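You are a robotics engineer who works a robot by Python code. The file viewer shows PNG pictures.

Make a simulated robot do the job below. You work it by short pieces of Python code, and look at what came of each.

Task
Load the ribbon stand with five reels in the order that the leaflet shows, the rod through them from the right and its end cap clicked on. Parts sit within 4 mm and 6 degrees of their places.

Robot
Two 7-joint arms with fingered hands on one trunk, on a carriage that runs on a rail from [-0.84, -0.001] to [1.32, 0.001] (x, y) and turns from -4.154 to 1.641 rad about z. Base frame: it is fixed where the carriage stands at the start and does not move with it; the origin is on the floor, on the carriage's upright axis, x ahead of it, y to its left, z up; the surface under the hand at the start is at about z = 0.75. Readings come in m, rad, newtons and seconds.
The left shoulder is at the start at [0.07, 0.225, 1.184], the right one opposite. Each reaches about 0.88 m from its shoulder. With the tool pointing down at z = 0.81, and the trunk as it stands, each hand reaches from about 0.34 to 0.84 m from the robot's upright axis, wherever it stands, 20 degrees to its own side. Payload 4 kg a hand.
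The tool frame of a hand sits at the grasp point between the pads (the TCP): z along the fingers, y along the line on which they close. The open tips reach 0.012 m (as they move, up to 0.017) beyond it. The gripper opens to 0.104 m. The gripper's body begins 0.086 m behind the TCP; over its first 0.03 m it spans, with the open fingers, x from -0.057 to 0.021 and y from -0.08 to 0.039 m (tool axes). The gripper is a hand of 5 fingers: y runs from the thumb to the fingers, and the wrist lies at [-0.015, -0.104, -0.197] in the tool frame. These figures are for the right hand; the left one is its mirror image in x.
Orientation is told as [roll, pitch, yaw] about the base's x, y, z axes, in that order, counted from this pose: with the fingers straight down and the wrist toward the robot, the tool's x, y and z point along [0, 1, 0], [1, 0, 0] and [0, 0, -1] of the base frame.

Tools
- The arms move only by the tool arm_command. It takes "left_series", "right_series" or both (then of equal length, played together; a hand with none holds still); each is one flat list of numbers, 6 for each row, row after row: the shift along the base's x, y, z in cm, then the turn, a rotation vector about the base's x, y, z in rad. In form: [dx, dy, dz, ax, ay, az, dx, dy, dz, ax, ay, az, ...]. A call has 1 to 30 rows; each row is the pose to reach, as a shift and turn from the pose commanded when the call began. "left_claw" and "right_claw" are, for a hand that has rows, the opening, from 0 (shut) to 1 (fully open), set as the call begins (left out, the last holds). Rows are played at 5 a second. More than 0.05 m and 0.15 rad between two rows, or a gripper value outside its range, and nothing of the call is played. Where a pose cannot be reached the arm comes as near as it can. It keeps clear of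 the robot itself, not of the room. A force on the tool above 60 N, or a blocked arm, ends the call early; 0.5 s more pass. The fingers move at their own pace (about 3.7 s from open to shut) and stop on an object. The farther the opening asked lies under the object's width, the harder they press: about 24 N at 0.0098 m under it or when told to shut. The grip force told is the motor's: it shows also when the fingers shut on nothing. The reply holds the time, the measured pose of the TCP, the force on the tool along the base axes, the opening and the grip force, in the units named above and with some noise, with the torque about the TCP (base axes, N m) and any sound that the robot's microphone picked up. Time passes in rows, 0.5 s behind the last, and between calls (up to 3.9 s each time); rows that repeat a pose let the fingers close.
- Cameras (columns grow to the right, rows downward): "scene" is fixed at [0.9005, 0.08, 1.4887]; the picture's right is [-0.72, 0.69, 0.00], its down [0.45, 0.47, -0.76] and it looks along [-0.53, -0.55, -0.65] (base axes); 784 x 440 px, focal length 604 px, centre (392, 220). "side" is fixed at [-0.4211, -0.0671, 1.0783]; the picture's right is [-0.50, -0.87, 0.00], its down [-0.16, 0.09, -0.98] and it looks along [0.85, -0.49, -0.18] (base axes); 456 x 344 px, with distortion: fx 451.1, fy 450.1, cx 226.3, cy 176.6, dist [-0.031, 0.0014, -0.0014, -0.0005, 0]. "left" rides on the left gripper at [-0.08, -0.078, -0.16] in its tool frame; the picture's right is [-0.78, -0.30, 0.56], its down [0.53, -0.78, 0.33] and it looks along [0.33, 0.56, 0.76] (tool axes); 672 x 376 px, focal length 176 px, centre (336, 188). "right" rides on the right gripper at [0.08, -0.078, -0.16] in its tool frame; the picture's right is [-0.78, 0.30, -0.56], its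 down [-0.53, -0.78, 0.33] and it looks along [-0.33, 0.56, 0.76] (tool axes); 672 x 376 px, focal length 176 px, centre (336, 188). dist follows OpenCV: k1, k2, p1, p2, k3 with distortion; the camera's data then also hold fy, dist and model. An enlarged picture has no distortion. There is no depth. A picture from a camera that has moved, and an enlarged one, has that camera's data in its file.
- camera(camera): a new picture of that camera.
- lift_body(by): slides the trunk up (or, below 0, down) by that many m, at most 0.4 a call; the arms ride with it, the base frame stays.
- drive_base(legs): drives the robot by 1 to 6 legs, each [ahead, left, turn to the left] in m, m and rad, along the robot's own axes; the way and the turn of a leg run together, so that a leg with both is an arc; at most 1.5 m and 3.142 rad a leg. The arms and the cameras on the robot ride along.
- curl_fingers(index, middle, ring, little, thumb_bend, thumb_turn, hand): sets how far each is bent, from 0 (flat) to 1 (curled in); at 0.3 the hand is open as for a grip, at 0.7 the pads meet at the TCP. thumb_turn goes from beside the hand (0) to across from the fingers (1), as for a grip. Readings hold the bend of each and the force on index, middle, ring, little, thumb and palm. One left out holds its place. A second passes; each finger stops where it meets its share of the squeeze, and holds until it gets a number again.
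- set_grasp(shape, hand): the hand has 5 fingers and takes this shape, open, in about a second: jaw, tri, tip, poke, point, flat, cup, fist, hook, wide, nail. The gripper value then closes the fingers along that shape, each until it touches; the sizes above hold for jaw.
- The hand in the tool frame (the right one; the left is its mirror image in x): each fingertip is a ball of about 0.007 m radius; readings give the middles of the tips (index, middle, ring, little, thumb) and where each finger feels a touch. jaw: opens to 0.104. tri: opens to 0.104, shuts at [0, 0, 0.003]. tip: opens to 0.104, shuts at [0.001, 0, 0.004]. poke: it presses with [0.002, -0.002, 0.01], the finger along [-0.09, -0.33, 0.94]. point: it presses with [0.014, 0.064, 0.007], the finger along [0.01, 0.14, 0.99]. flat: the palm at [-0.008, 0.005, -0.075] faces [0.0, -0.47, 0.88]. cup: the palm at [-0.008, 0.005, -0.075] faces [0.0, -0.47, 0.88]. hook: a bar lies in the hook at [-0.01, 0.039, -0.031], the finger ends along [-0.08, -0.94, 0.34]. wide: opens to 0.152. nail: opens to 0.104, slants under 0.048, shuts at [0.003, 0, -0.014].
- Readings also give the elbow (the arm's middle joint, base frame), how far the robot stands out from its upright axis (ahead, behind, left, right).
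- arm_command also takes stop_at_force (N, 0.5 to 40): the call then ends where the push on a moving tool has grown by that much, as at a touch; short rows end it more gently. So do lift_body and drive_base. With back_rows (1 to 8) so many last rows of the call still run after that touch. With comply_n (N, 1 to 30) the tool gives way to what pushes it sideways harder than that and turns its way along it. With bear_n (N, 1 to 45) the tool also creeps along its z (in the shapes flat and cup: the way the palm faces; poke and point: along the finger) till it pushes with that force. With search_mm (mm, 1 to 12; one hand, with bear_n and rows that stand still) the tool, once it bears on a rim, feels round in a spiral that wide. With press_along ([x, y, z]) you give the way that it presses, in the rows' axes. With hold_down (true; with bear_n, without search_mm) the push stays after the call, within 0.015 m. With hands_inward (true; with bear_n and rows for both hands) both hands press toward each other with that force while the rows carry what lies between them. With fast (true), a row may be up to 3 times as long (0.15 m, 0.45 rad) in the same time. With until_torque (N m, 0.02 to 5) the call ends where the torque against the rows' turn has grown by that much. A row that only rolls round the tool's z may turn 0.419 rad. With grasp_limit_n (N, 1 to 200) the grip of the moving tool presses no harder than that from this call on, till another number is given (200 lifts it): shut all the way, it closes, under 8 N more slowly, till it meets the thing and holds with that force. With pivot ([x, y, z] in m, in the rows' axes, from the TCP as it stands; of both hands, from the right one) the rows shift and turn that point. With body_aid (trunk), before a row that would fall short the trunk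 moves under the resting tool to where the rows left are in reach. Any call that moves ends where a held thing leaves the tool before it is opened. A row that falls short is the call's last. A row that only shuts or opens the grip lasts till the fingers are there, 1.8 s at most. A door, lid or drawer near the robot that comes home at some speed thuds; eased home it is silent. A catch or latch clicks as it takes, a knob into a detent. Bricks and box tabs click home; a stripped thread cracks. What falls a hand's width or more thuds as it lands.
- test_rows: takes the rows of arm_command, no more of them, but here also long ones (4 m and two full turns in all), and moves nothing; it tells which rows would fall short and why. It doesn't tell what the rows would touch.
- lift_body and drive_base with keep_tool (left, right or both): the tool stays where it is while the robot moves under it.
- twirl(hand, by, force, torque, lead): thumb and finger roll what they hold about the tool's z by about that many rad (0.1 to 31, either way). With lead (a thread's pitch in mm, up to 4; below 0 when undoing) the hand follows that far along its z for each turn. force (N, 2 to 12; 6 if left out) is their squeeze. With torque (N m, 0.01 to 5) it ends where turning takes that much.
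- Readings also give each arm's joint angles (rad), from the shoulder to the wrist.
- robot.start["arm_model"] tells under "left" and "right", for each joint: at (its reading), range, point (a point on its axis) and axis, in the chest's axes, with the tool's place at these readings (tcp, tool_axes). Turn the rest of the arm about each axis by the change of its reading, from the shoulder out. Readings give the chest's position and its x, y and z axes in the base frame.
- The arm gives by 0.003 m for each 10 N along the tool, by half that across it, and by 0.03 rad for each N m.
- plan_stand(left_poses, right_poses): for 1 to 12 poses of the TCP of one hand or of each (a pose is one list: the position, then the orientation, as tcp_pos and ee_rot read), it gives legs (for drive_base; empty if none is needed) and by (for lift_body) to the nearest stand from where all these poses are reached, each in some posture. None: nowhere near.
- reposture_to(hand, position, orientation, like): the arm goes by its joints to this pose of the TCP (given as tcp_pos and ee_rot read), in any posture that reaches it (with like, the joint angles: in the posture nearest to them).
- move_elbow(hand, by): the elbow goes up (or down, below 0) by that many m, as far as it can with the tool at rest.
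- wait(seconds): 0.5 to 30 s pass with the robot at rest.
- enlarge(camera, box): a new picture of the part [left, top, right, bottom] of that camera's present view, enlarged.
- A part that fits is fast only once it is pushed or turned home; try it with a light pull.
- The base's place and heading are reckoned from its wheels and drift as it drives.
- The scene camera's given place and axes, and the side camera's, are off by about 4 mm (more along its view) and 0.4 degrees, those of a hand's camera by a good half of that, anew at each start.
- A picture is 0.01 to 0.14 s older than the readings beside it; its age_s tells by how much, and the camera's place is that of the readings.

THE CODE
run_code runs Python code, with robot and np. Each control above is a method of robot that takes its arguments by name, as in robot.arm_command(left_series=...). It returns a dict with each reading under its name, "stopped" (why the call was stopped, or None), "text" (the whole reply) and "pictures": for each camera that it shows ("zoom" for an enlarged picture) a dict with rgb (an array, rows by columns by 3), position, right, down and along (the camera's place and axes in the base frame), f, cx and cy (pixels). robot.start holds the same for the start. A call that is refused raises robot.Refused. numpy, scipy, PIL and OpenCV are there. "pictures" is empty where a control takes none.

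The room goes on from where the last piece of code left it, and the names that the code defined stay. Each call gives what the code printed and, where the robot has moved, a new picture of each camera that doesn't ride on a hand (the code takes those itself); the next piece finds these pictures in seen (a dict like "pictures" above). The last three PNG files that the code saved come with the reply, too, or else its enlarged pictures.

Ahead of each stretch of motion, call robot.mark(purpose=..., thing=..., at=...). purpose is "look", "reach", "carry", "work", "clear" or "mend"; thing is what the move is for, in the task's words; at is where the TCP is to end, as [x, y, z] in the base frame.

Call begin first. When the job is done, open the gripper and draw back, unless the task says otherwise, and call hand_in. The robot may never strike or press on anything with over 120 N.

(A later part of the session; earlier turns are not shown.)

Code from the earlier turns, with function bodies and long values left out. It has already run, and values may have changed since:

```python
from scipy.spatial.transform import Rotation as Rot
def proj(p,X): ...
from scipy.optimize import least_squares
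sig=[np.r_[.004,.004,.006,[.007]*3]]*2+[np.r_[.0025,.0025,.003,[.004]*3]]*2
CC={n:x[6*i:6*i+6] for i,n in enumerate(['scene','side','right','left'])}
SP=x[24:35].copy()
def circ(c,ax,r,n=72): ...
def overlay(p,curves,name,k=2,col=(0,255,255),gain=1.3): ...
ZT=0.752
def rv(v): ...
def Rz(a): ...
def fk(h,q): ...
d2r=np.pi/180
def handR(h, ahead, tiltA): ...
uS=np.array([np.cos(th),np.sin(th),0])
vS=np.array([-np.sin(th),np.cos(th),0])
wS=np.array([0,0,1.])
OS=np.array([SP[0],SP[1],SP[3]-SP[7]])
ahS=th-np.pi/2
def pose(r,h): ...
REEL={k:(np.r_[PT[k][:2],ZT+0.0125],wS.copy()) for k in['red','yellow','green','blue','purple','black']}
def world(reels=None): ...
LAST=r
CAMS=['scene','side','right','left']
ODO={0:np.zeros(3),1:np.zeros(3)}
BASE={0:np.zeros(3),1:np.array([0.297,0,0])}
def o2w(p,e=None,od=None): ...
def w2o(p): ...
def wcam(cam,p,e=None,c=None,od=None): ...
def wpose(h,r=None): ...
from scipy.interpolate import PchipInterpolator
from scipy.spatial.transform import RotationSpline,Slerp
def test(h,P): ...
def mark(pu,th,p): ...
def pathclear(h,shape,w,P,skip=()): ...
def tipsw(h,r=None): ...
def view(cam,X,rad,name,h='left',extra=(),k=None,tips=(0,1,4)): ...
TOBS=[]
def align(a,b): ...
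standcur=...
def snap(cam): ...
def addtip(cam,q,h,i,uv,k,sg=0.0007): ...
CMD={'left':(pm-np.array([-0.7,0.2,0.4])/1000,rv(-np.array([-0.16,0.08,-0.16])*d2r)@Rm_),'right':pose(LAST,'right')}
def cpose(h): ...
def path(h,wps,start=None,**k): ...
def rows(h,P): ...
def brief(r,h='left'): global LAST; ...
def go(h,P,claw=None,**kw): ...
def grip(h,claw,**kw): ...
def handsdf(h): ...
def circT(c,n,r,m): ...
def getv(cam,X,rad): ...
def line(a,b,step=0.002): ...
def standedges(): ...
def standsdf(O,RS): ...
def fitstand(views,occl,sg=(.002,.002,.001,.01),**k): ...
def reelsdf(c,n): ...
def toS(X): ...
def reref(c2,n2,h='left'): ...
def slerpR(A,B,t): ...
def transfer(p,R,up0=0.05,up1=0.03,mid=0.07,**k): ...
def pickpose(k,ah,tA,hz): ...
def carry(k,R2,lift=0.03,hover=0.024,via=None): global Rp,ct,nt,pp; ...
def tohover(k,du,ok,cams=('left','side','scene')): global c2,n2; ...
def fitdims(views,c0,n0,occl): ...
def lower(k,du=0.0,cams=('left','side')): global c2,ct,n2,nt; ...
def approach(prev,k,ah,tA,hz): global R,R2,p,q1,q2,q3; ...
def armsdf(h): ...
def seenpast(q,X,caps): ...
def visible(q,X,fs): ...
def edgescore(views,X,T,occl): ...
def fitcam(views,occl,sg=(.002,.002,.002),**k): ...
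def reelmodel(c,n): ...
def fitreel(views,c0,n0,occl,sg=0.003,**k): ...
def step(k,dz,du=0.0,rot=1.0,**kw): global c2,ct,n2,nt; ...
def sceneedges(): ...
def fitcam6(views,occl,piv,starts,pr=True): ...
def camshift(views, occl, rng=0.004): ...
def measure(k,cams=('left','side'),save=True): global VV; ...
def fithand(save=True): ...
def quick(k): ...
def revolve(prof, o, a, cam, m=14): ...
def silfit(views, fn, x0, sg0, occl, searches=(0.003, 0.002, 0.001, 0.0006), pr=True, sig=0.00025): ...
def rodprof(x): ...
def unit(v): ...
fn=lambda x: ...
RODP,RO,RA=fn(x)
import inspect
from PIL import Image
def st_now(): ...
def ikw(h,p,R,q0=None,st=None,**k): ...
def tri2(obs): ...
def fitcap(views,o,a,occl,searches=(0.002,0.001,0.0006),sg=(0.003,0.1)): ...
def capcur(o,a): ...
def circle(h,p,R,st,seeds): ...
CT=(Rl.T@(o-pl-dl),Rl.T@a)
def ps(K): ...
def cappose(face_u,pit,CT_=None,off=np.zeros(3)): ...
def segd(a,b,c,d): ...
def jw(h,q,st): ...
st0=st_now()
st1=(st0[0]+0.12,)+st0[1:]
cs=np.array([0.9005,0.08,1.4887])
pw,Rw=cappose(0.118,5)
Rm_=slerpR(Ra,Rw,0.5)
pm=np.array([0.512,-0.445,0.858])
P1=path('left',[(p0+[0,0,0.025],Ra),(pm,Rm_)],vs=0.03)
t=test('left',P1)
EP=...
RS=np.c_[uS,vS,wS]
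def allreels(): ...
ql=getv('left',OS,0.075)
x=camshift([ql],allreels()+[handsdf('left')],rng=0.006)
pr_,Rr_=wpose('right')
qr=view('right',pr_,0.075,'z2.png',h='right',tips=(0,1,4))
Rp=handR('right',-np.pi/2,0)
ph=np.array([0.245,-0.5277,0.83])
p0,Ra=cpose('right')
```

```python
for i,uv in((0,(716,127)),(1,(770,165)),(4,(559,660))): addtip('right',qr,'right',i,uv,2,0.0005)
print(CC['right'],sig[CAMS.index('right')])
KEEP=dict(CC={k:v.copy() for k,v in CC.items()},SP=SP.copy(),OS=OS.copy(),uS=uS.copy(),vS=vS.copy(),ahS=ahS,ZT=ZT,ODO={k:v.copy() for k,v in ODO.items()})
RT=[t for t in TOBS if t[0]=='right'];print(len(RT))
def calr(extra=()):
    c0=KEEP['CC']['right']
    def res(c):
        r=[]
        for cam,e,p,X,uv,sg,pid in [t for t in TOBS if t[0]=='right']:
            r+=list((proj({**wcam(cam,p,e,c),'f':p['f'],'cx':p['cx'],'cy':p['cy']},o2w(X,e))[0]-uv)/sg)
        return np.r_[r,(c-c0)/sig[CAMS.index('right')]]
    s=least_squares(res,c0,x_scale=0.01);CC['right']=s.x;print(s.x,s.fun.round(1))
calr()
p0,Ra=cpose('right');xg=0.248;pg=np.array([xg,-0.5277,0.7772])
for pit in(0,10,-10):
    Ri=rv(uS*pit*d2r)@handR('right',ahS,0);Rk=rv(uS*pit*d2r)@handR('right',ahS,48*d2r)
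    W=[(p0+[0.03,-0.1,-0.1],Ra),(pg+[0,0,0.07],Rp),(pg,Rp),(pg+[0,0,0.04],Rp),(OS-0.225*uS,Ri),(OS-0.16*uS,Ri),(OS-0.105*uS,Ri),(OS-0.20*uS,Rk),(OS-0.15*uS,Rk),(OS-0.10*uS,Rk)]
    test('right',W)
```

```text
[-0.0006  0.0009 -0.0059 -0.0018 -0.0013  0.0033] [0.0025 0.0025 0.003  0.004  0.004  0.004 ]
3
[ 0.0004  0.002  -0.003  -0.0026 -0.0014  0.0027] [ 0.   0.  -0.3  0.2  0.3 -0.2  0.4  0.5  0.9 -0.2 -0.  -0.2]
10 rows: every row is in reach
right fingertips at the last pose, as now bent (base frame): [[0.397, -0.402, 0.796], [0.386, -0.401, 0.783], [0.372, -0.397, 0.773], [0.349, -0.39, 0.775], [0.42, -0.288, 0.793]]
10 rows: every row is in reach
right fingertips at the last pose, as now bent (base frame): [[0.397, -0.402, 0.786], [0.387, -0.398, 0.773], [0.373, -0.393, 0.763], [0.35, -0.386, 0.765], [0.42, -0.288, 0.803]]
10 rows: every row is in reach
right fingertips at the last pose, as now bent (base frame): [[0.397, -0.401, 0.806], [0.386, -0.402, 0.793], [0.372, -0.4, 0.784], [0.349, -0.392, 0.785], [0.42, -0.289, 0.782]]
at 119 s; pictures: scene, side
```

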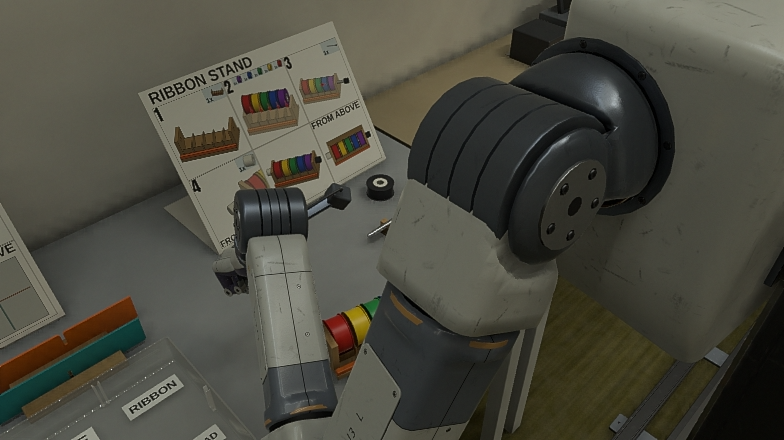

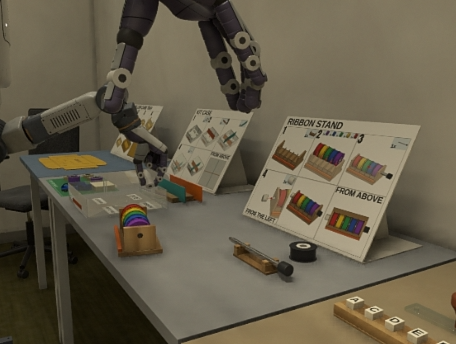

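```python
def resamp(h,P,n):
    A=[cpose(h)]+P;s=np.arange(len(A));t=np.linspace(0,s[-1],n+1)[1:]
    return list(zip(PchipInterpolator(s,[a[0] for a in A])(t),Slerp(s,Rot.from_matrix([a[1] for a in A]))(t).as_matrix()))
def go2(PL,PR,lclaw=None,rclaw=None,**kw):
    a={'left_series':rows('left',PL),'right_series':rows('right',PR)}
    t=robot.test_rows(**a);print(t['text'].split('\n')[0]);assert 'every row' in t['text'] and 'short' not in t['text'],t['text']
    if lclaw is not None:a['left_claw']=float(lclaw)
    if rclaw is not None:a['right_claw']=float(rclaw)
    r=robot.arm_command(**a,**kw)
    for h,P in(('left',PL),('right',PR)):
        brief(r,h);p,R=wpose(h);CMD[h]=pose(r,h) if (r['stopped'] or 'bear_n' in kw or 'comply_n' in kw) else (w2o(P[-1][0]),Rz(-ODO[EP][2])@P[-1][1])
        print('  err mm',((p-P[-1][0])*1000).round(1),'deg',(Rot.from_matrix(R@P[-1][1].T).as_rotvec()/d2r).round(2))
    return r
PR=path('right',[(p0+[0.03,-0.1,-0.1],Ra),(pg+[-0.008,0.006,0.065],Rp),(pg+[0,0,0.024],Rp)],vs=0.037)
PL=resamp('left',path('left',[(pw+[0,0,0.018],slerpR(cpose('left')[1],Rw,0.9)),(pw,Rw)]),len(PR))
print(len(PR),pathclear('right','tri',0.06,PR),pathclear('left','tip',0.018,PL,('cap',)))
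mark('reach','rod',pg);r=robot.set_grasp(shape='tri',hand='right');brief(r,'right')
r=go2(PL,PR,rclaw=0.27)
def rodcur(o,a): return [circ(o+s*a,a,rr,20) for s,rr in((-0.0207,0.0109),(0,0.0109),(0,0.005),(0.045,0.005),(0.09,0.005),(0.135,0.005),(0.174,0.005),(0.184,0.0039))]
qr=view('right',pg+[0.02,0,0.005],0.075,'z1.png',h='right',extra=rodcur(RO,RA));qd=view('side',pg+[0.02,0,0.01],0.05,'z2.png',h='right',extra=rodcur(RO,RA))
q=snap('left');Image.fromarray(q['rgb']).resize((1344,752)).save('z3.png')
```

```text
17 [(27.4, 'cradle', 'midtip', 16), (32.4, 'rod', 'idxtip', 16), (34.7, 'black', 'midtip', 16), (38.9, 'table', 'thtip', 16)] [(18.6, 'box', 'palm', 16), (31.0, 'table', 'lit', 16), (35.0, 'wallL', 'idxtip', 16), (40.8, 'base', 'idxtip', 16), (47.0, 'red', 'idxtip', 13)]
t 119.7 stopped None heard None {'tcp_pos': [-0.0513, -0.2325, 1.0705], 'ee_rot': [0.001, 0.0, -1.68], 'force': [0.5, 0.4, 1.1], 'moment': [0.01, 0.0, -0.01], 'width': 0.1023, 'grip_force': 0.0, 'bend': [0.31, 0.3, 0.92, 0.92, 0.3, 0.97], 'finger forces': [0.1, 0.0, 0.0, 0.0, 0.0, 0.0], 'fingertips': [[0.009, 0.0585, 0.0031], [-0.0091, 0.0588, 0.0039], [-0.0252, -0.0088, -0.0499], [-0.0354, -0.0091, -0.0549], [-0.0007, -0.0586, 0.0018]], 'joint angles': [0.379, 2.529, -1.122, 2.484, 0.443, -0.005, 1.491], 'elbow': [-0.0124, 0.067, 1.5216]}
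every row is in reach
t 124.5 stopped None heard None {'tcp_pos': [0.6299, -0.4005, 0.7947], 'ee_rot': [-0.822, 0.084, -1.841], 'force': [0.7, -0.6, -0.1], 'moment': [0.02, -0.04, -0.03], 'width': 0.0175, 'grip_force': 14.1, 'bend': [0.64, 1.0, 1.0, 1.0, 0.64, 1.0], 'finger forces': [12.8, 0.0, 0.0, 0.1, 12.5, 0.0], 'fingertips': [[-0.0014, 0.0153, 0.0037], [0.0088, -0.0018, -0.0585], [0.0244, -0.0038, -0.066], [0.0367, -0.0055, -0.0707], [-0.0014, -0.0158, 0.0025]], 'touch': [[-0.0008, 0.0113, 0.0036], None, None, None, [0.0004, -0.0101, 0.0015]], 'joint angles': [-0.316, 0.459, 0.202, 1.716, 1.41, -1.129, -0.216], 'elbow': [0.7933, -0.036, 0.974]}
  err mm [-0.7 -1.1 -0.7] deg [-0.23 -0.29 -0.07]
t 124.5 stopped None heard None {'tcp_pos': [0.2487, -0.5322, 0.7981], 'ee_rot': [0.002, -0.001, -1.577], 'force': [0.0, -0.6, -0.1], 'moment': [0.0, 0.04, -0.01], 'width': 0.0275, 'grip_force': 0.0, 'bend': [0.59, 0.59, 0.95, 0.96, 0.59, 1.0], 'finger forces': [0.0, 0.0, 0.1, 0.0, 0.1, 0.1], 'fingertips': [[0.0091, 0.0212, 0.0038], [-0.0091, 0.0207, 0.0038], [-0.0254, -0.0072, -0.0551], [-0.0364, -0.0075, -0.0622], [-0.0001, -0.0217, 0.0034]], 'joint angles': [0.436, 0.442, -0.85, 1.674, 0.175, -1.159, 0.78], 'elbow': [0.0362, -0.174, 0.9874]}
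  err mm [ 0.5 -2.5 -3.1] deg [-0.06 -0.11 -0.28]
at 124 s; pictures: scene, side, z1.png, z2.png, z3.png
```

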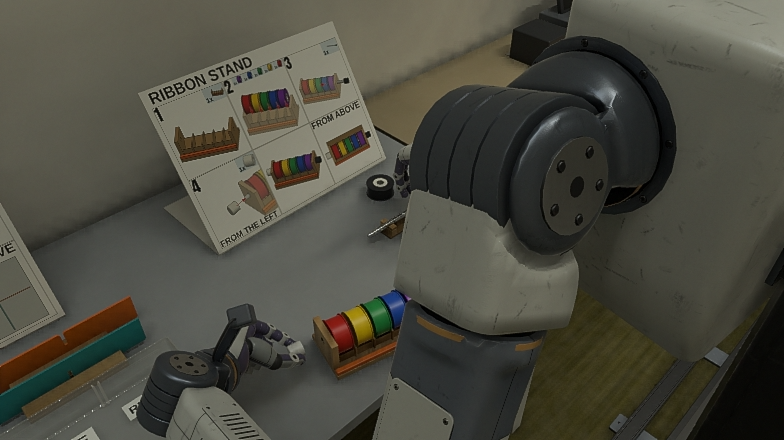

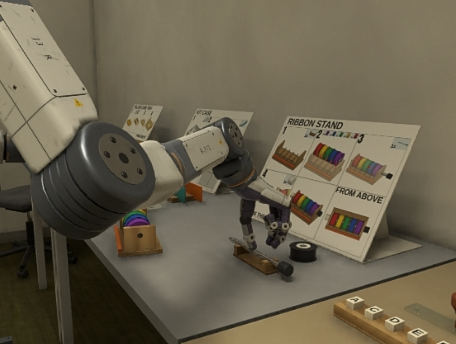

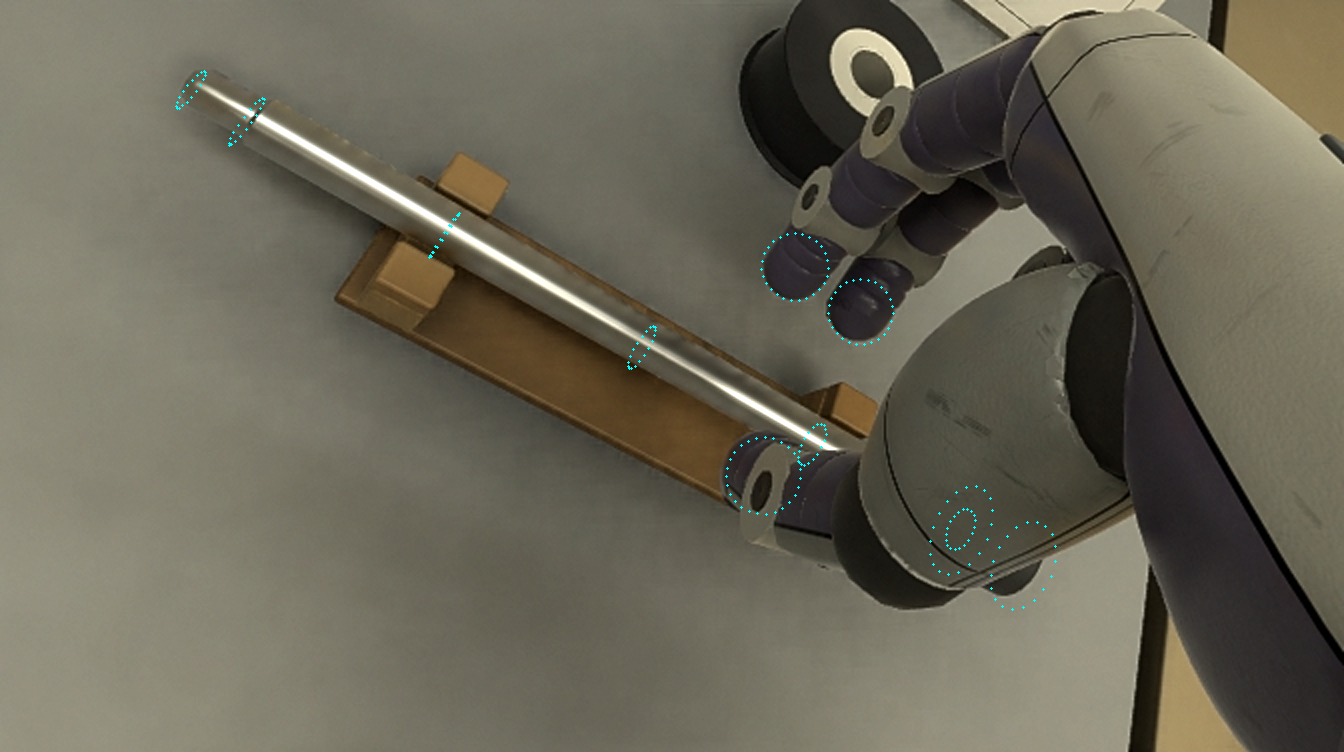

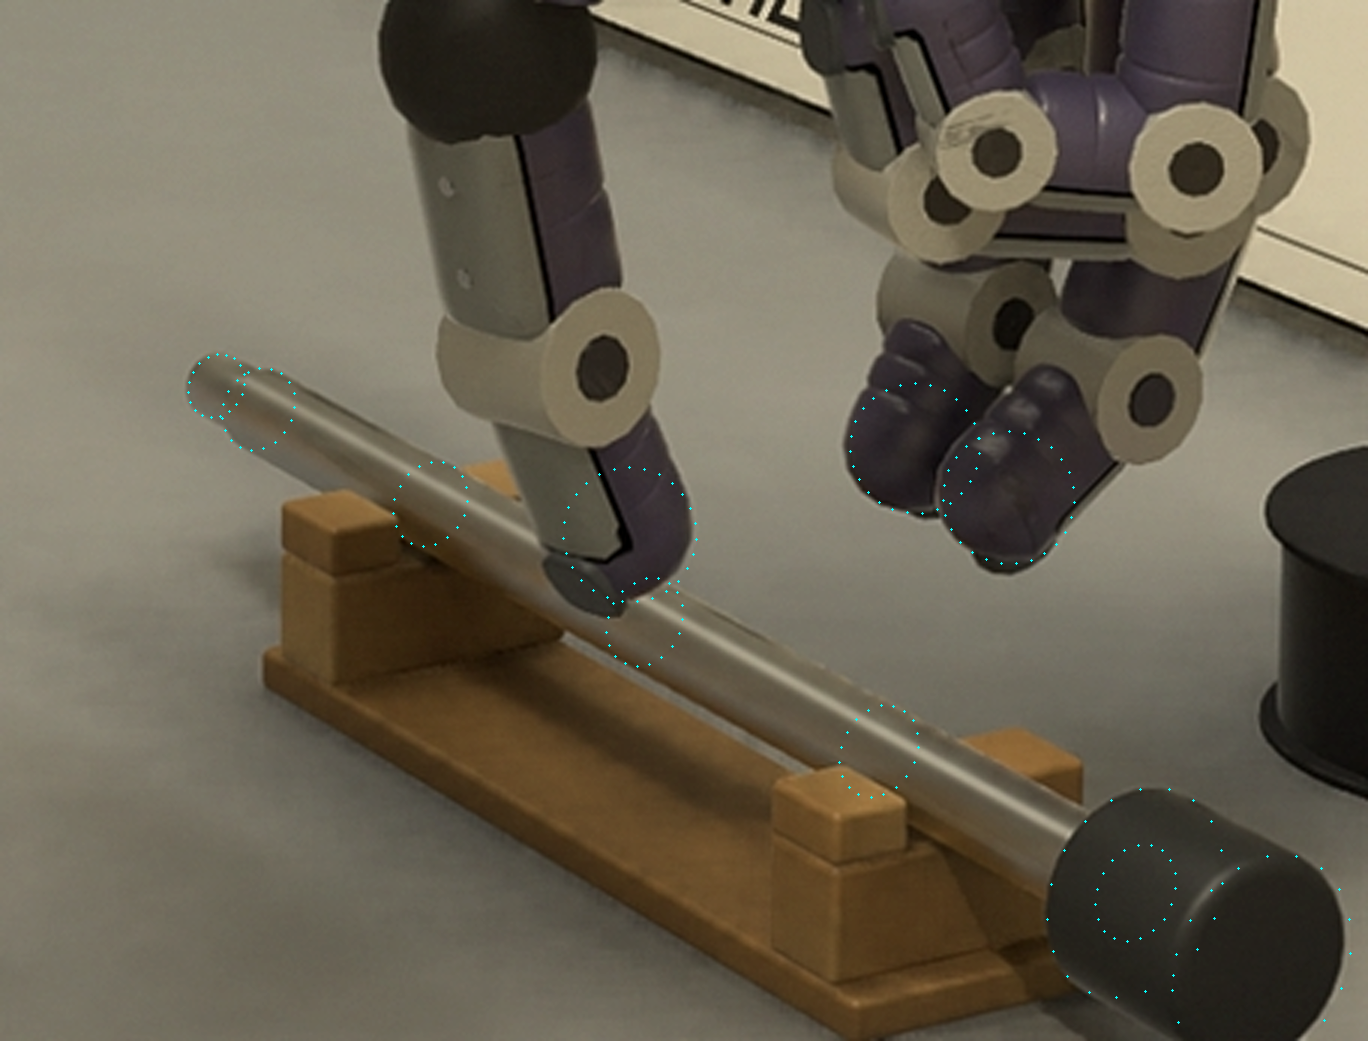

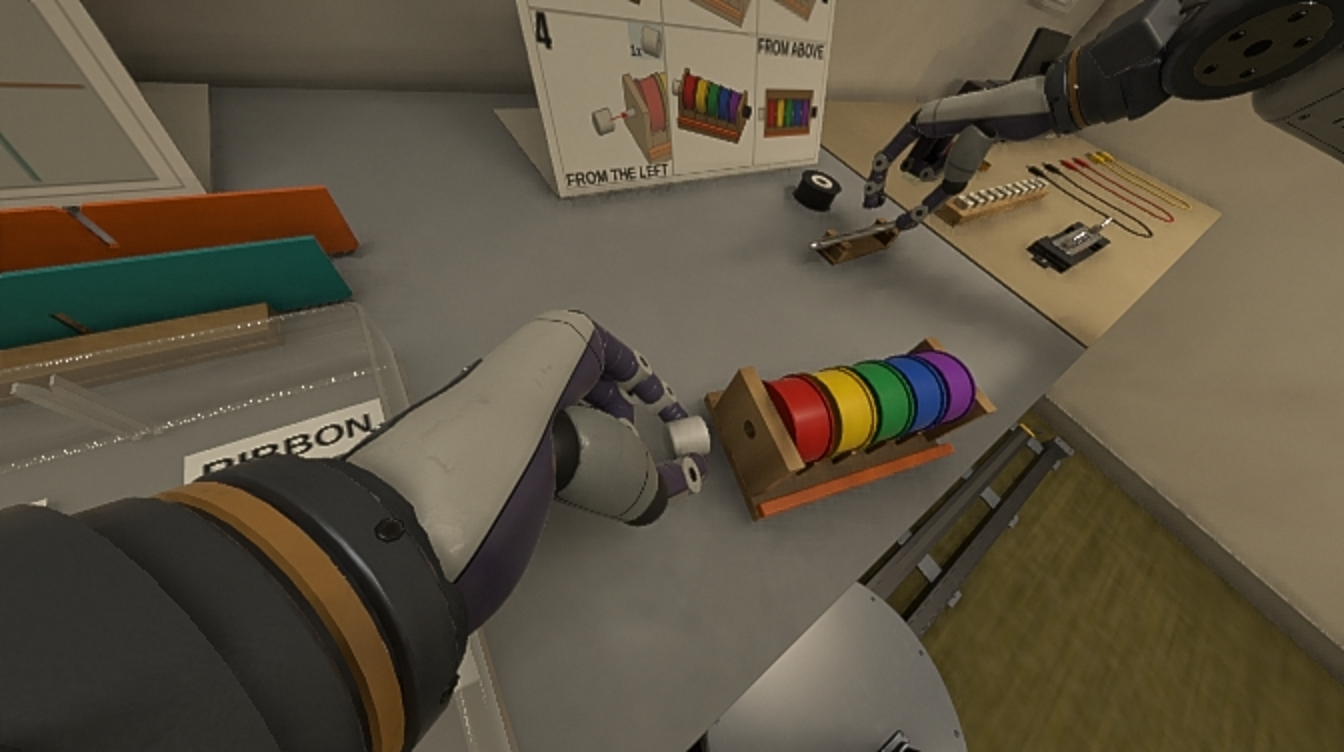

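```python
p0,Ra=cpose('right');pe=p0+[0,0.0025,-0.0219]
go('right',path('right',[(p0+[0,0.002,-0.010],Ra),(pe,Ra)],vs=0.005),claw=0.21,stop_at_force=3)
print((tipsw('right')[[0,1,4]]-RO)*1000)
qr=view('right',pg+[0.01,0,0.0],0.05,'z1.png',h='right',extra=rodcur(RO,RA));qd=view('side',pg+[0.0,0,0.0],0.03,'z2.png',h='right',extra=rodcur(RO,RA))
```

```text
t 126.0 stopped None heard None {'tcp_pos': [0.2481, -0.5276, 0.7801], 'ee_rot': [0.002, -0.001, -1.577], 'force': [-0.9, -1.5, -0.1], 'moment': [0.03, 0.03, 0.0], 'width': 0.0202, 'grip_force': 0.1, 'bend': [0.61, 0.62, 0.95, 0.96, 0.62, 1.0], 'finger forces': [0.0, 0.0, 0.0, 0.0, 0.0, 0.0], 'fingertips': [[0.0093, 0.0174, 0.0042], [-0.0089, 0.0178, 0.0042], [-0.0254, -0.0072, -0.0551], [-0.0364, -0.0075, -0.0622], [0.0002, -0.0198, 0.0029]], 'joint angles': [0.414, 0.436, -0.857, 1.637, 0.152, -1.11, 0.787], 'elbow': [0.04, -0.1687, 0.9843]}
  err mm [-0.1 -0.4  0.8] deg [-0.06 -0.11 -0.28]
[[ 72.6605 -15.5599   2.5094]
 [ 54.4588 -15.8714   2.4734]
 [ 63.7389  21.6852   3.754 ]]
at 126 s; pictures: scene, side, z1.png, z2.png
```

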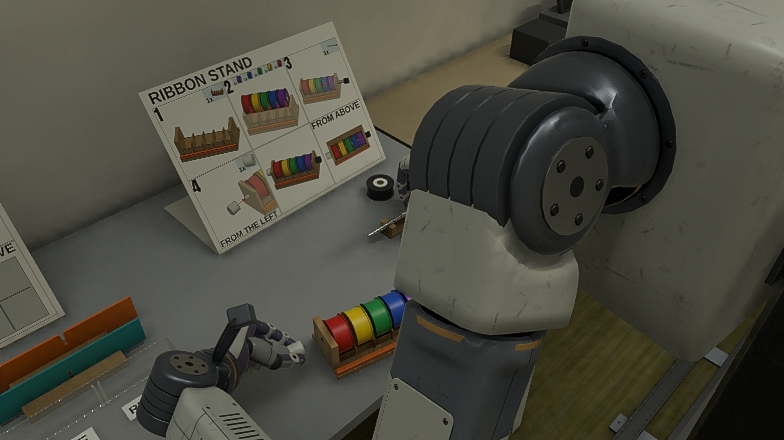

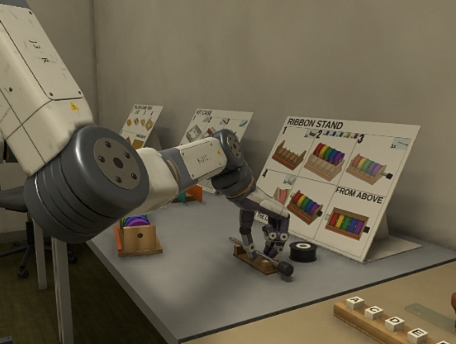

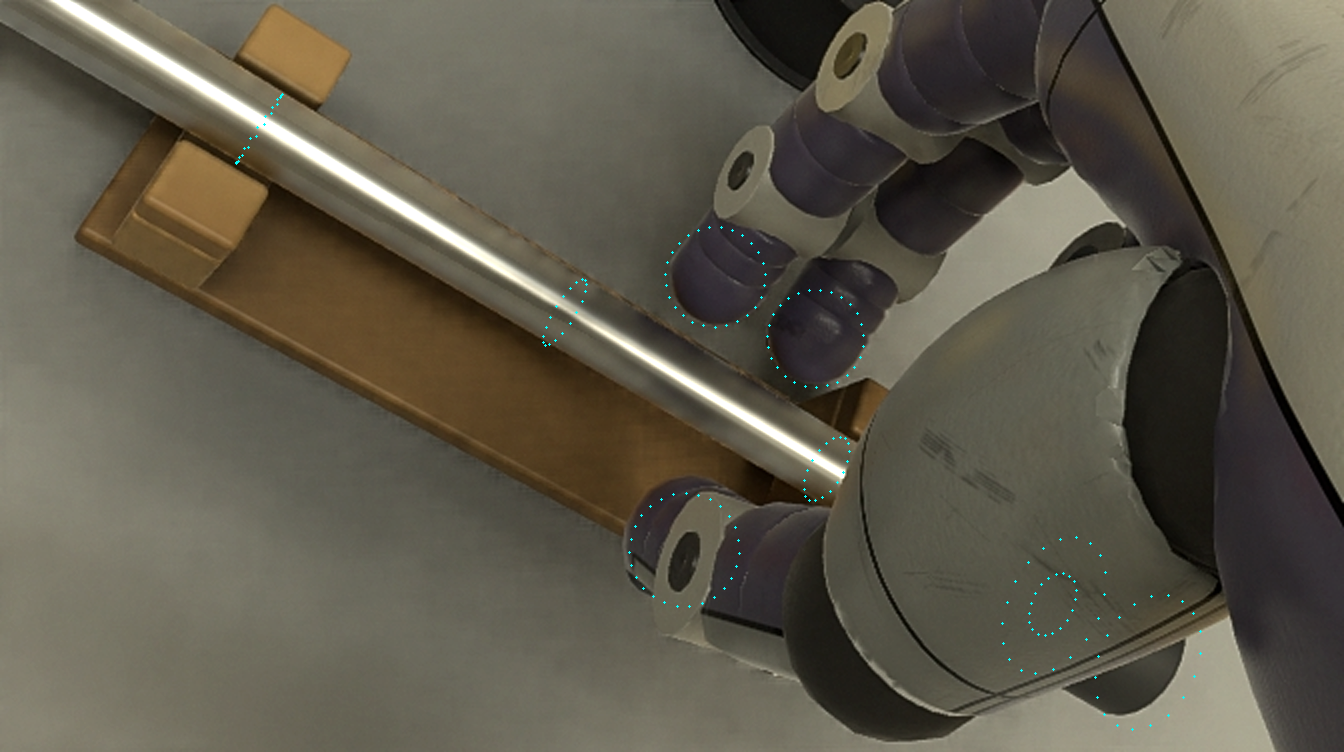

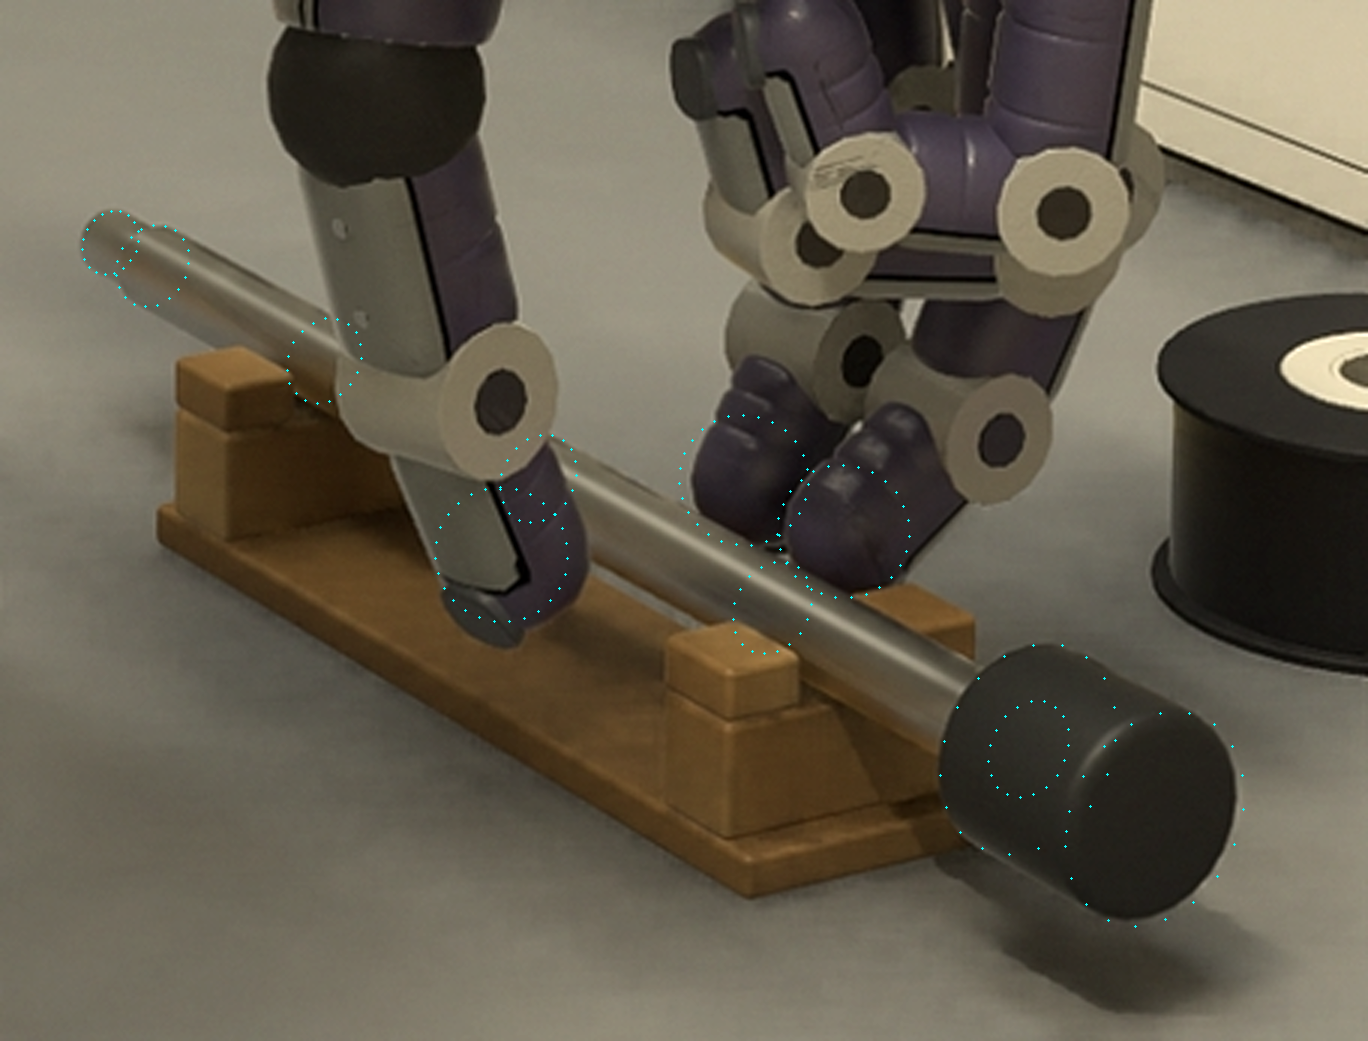

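```python
p0,Ra=cpose('right');pe=p0+[0,-0.0008,-0.0030]
r=go('right',path('right',[(pe,Ra)],vs=0.003),stop_at_force=3)
d=(tipsw('right')[[0,1,4]]-RO)*1000;print(d)
mid=(d[:2].mean(0)+d[2])/2;print(mid)
if not r['stopped'] and -1.8<mid[2]<1.0 and -0.7<mid[1]<2.8:
    grip('right',0.0,grasp_limit_n=20)
qr=view('right',pg+[0.03,0,0.0],0.075,'z1.png',h='right',extra=rodcur(RO,RA));qd=view('side',pg+[0.0,0,0.0],0.03,'z2.png',h='right',extra=rodcur(RO,RA))
```

```text
t 126.7 stopped None heard None {'tcp_pos': [0.2483, -0.5287, 0.778], 'ee_rot': [0.004, -0.001, -1.577], 'force': [0.3, 0.1, 0.2], 'moment': [0.0, 0.02, -0.01], 'width': 0.0202, 'grip_force': 0.1, 'bend': [0.61, 0.62, 0.95, 0.96, 0.62, 1.0], 'finger forces': [0.1, 0.0, 0.0, 0.0, 0.0, 0.0], 'fingertips': [[0.0093, 0.0174, 0.0042], [-0.0089, 0.0178, 0.0042], [-0.0254, -0.0072, -0.0551], [-0.0364, -0.0075, -0.0622], [0.0002, -0.0198, 0.0029]], 'joint angles': [0.412, 0.431, -0.859, 1.625, 0.148, -1.101, 0.787], 'elbow': [0.0407, -0.1664, 0.9835]}
  err mm [ 0.1 -0.7  1.7] deg [-0.06 -0.23 -0.28]
[[ 72.8703 -16.6596   0.428 ]
 [ 54.6687 -16.9712   0.3556]
 [ 63.9462  20.5854   1.6544]]
[63.8578  1.885   1.0231]
at 127 s; pictures: scene, side, z1.png, z2.png
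```

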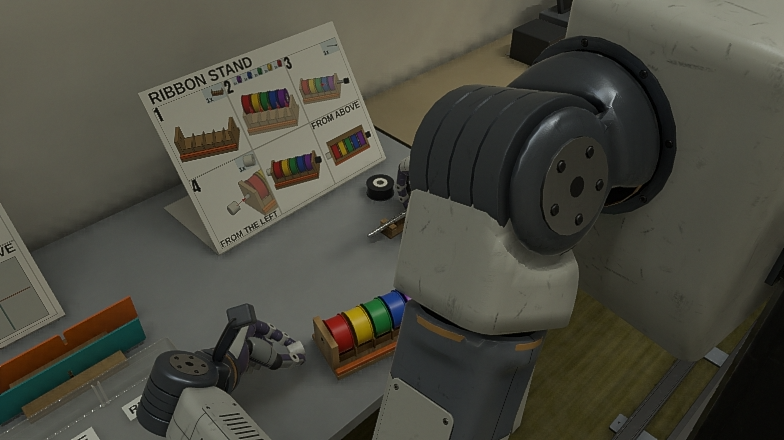

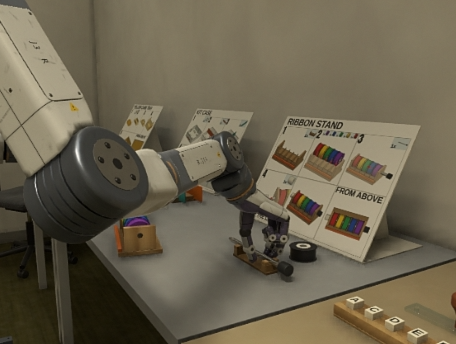

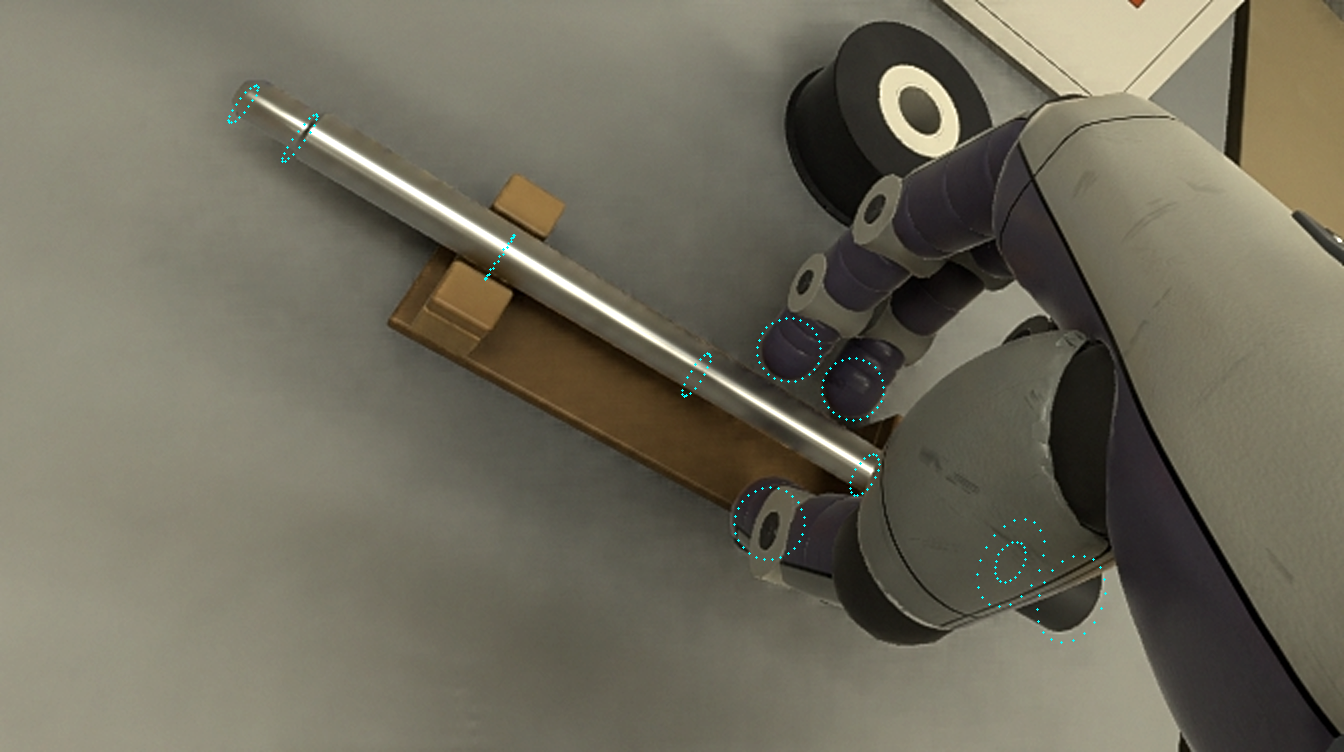

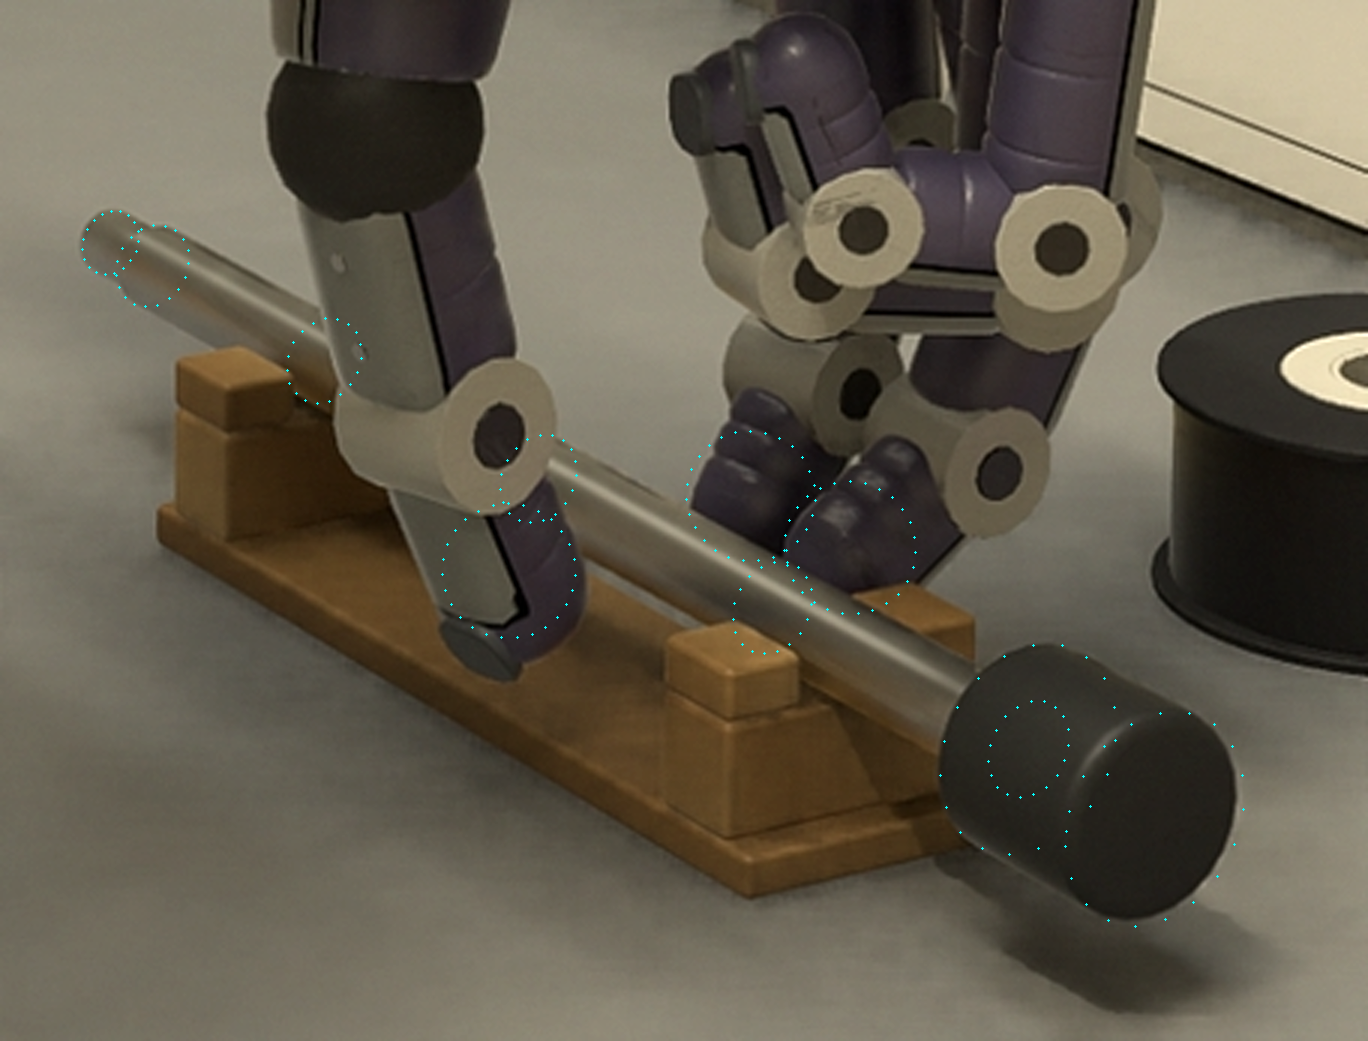

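```python
grip('right',0.0,grasp_limit_n=20)
qr=view('right',pg+[0.03,0,0.0],0.075,'z1.png',h='right',extra=rodcur(RO,RA));qd=view('side',pg+[0.0,0,0.0],0.03,'z2.png',h='right',extra=rodcur(RO,RA))
```

```text
t 128.3 stopped None heard None {'tcp_pos': [0.2481, -0.529, 0.7775], 'ee_rot': [0.004, -0.001, -1.577], 'force': [-0.6, 0.6, 0.3], 'mean force': [-0.1, -0.44, 0.01], 'moment': [0.0, -0.04, 0.01], 'width': 0.0033, 'grip_force': 19.3, 'bend': [0.68, 0.69, 0.99, 1.0, 0.68, 1.0], 'finger forces': [11.0, 8.4, 0.0, 0.0, 19.7, 0.0], 'fingertips': [[0.0075, 0.0088, 0.0043], [-0.0091, 0.0087, 0.0035], [-0.0248, -0.0069, -0.0612], [-0.0356, -0.0065, -0.0671], [0.0008, -0.0097, 0.0033]], 'touch': [[0.0078, 0.0042, 0.0043], [-0.0094, 0.004, 0.0036], None, None, [0.0003, -0.0047, 0.004]], 'joint angles': [0.412, 0.431, -0.859, 1.623, 0.147, -1.098, 0.787], 'elbow': [0.0407, -0.1664, 0.9835]}
  err mm [-0.1 -1.   1.2] deg [-0.06 -0.23 -0.28]
at 128 s; pictures: scene, side, z1.png, z2.png
```

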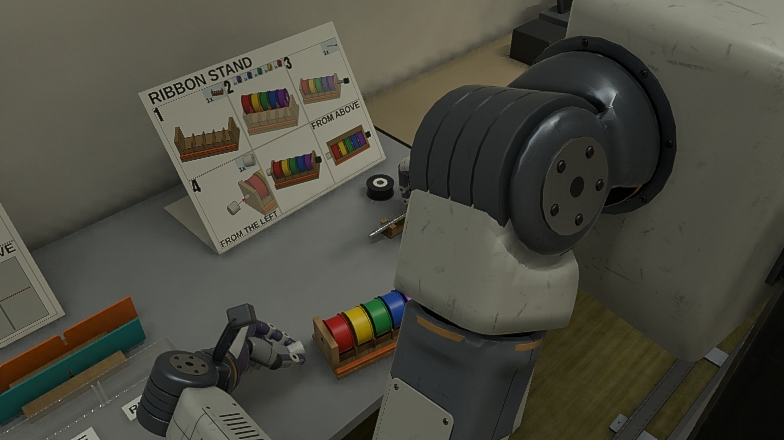

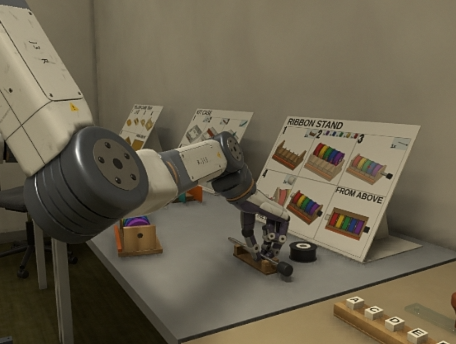

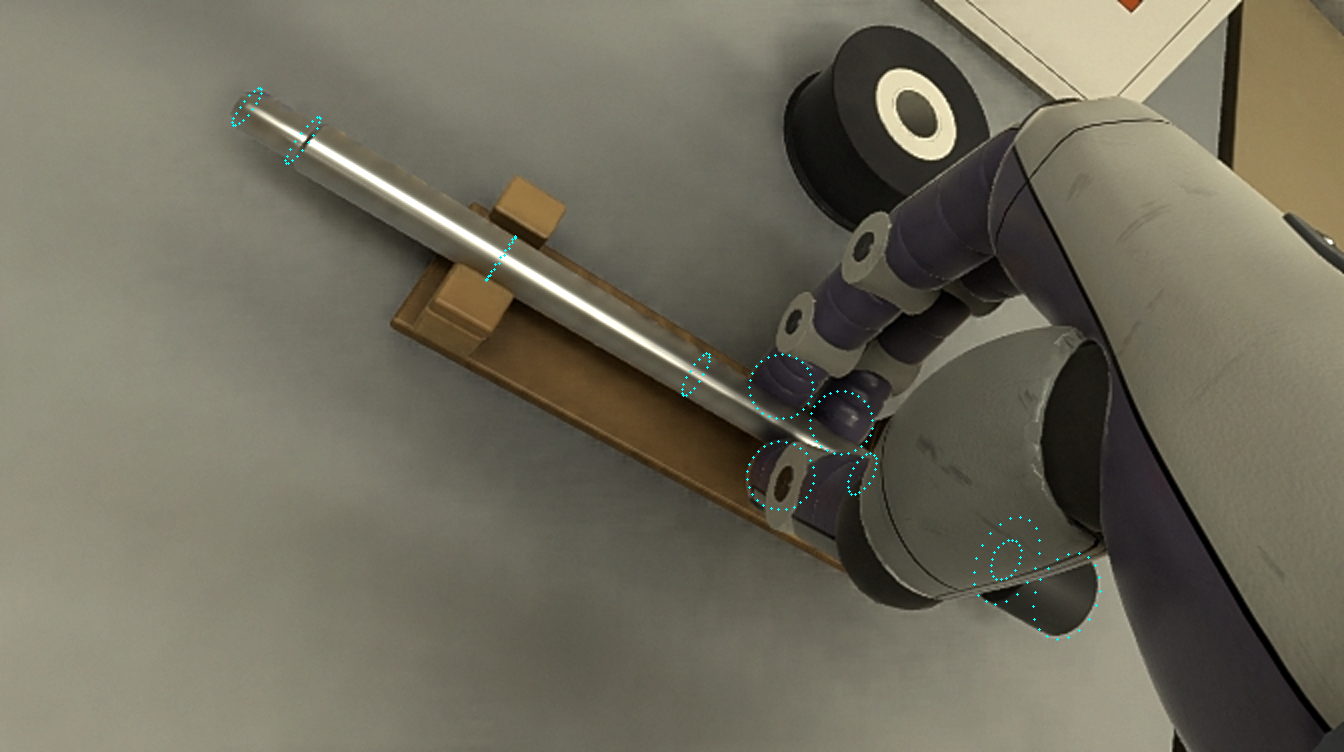

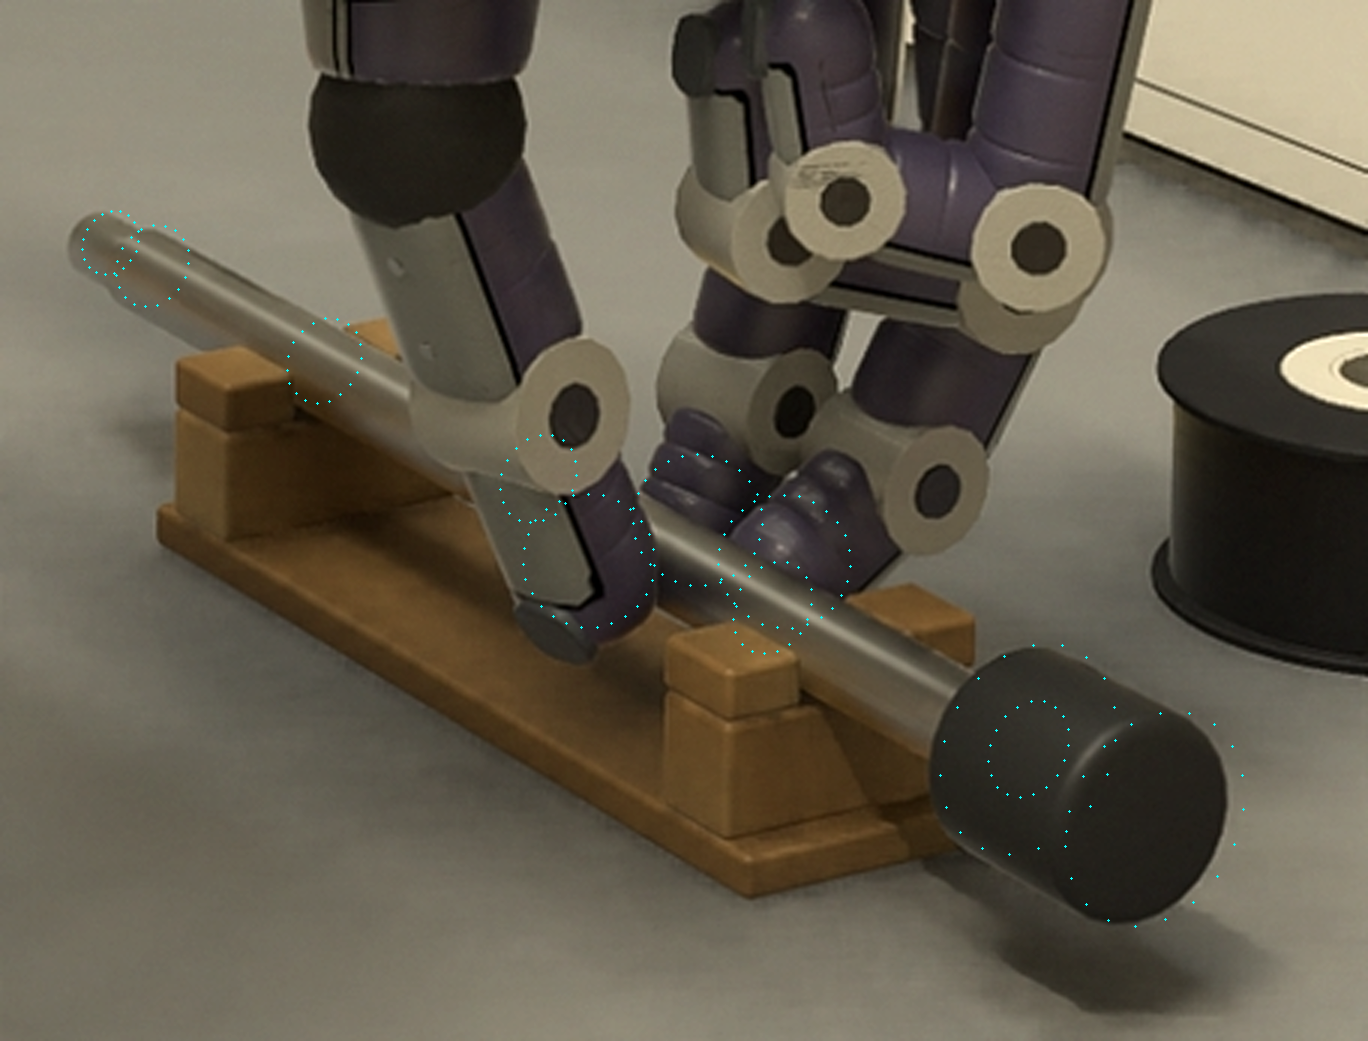

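```python
pr_,Rr_=wpose('right');at_=Rr_.T@unit(RA+[0,0.003,0]);RTL=(np.array([0,-0.0002,0.0038])-at_*0.0635,at_);print(RTL,Rr_.T@(RO-pr_))
def rodpose(tip_u,off=np.zeros(3),pit=0):
    ot,at_=RTL;R=rv(uS*pit*d2r)@handR('right',ahS,0);R=align(R@at_,uS)@R
    return OS+(tip_u-0.1856)*uS+off-R@ot,R
pi_,Ri=rodpose(-0.0856-0.018);p0,Ra=cpose('right')
P=path('right',[(p0+[0,0,0.012],Ra),(p0+[0.002,0.015,0.027],Ra),(p0*0.4+pi_*0.6+[0,0,0.016],slerpR(Ra,Ri,0.6)),(pi_,Ri)],vs=0.018)
tipP=np.array([p+R@(RTL[0]+0.1856*RTL[1]) for p,R in P]);W=world();print({k:round(float(W[k](tipP).min()),4) for k in('wallR','base')},[(p-p0).round(4) for p,R in P[:4]])
t=test('right',P)
if 'every row' in t['text']:
    mark('carry','rod',pi_);go('right',P)
    pr_,Rr_=wpose('right');ro,ra=pr_+Rr_@RTL[0],Rr_@RTL[1]
    hc=[circ(OS-0.0856*uS,uS,0.0058,24)]+standcur()
    qr=view('right',OS-0.125*uS,0.075,'z1.png',h='right',extra=rodcur(ro,ra)+hc);qd=view('side',OS-0.17*uS,0.05,'z2.png',h='right',extra=rodcur(ro,ra)+hc);ql=view('left',OS-0.17*uS,0.1,'z3.png',h='right',extra=rodcur(ro,ra)+hc)
```

```text
(array([-0.0635,  0.0001,  0.0035]), array([ 1.    , -0.0047,  0.0052])) [-0.0635  0.0008  0.0038]
{'wallR': 0.0148, 'base': 0.0317} [array([0.    , 0.    , 0.0066]), array([0.0005, 0.0041, 0.0203]), array([0.0028, 0.0208, 0.0273]), array([0.0056, 0.038 , 0.0281])]
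14 rows: every row is in reach
right fingertips at the last pose, as now bent (base frame): [[0.288, -0.326, 0.794], [0.272, -0.322, 0.794], [0.26, -0.302, 0.859], [0.249, -0.299, 0.865], [0.285, -0.305, 0.795]]
t 131.6 stopped None heard None {'tcp_pos': [0.2823, -0.3134, 0.7985], 'ee_rot': [0.008, -0.003, -1.812], 'force': [0.5, 0.4, -0.7], 'moment': [-0.02, -0.01, 0.01], 'width': 0.0033, 'grip_force': 19.7, 'bend': [0.68, 0.69, 1.0, 1.0, 0.68, 1.0], 'finger forces': [10.7, 8.6, 0.0, 0.1, 19.2, 0.0], 'fingertips': [[0.0075, 0.0088, 0.0043], [-0.0091, 0.0087, 0.0035], [-0.0253, -0.005, -0.0653], [-0.0365, -0.0054, -0.0699], [0.0008, -0.0097, 0.0033]], 'touch': [[0.0078, 0.0043, 0.0043], [-0.0088, 0.0053, 0.0043], None, None, [-0.0004, -0.0052, 0.0027]], 'joint angles': [-0.058, 0.518, -0.965, 2.201, -0.361, -1.475, 1.19], 'elbow': [0.0315, -0.02, 0.9629]}
  err mm [-0.8  2.2  0.1] deg [-0.21 -0.12  0.12]
at 132 s; pictures: scene, side, z1.png, z2.png, z3.png
```

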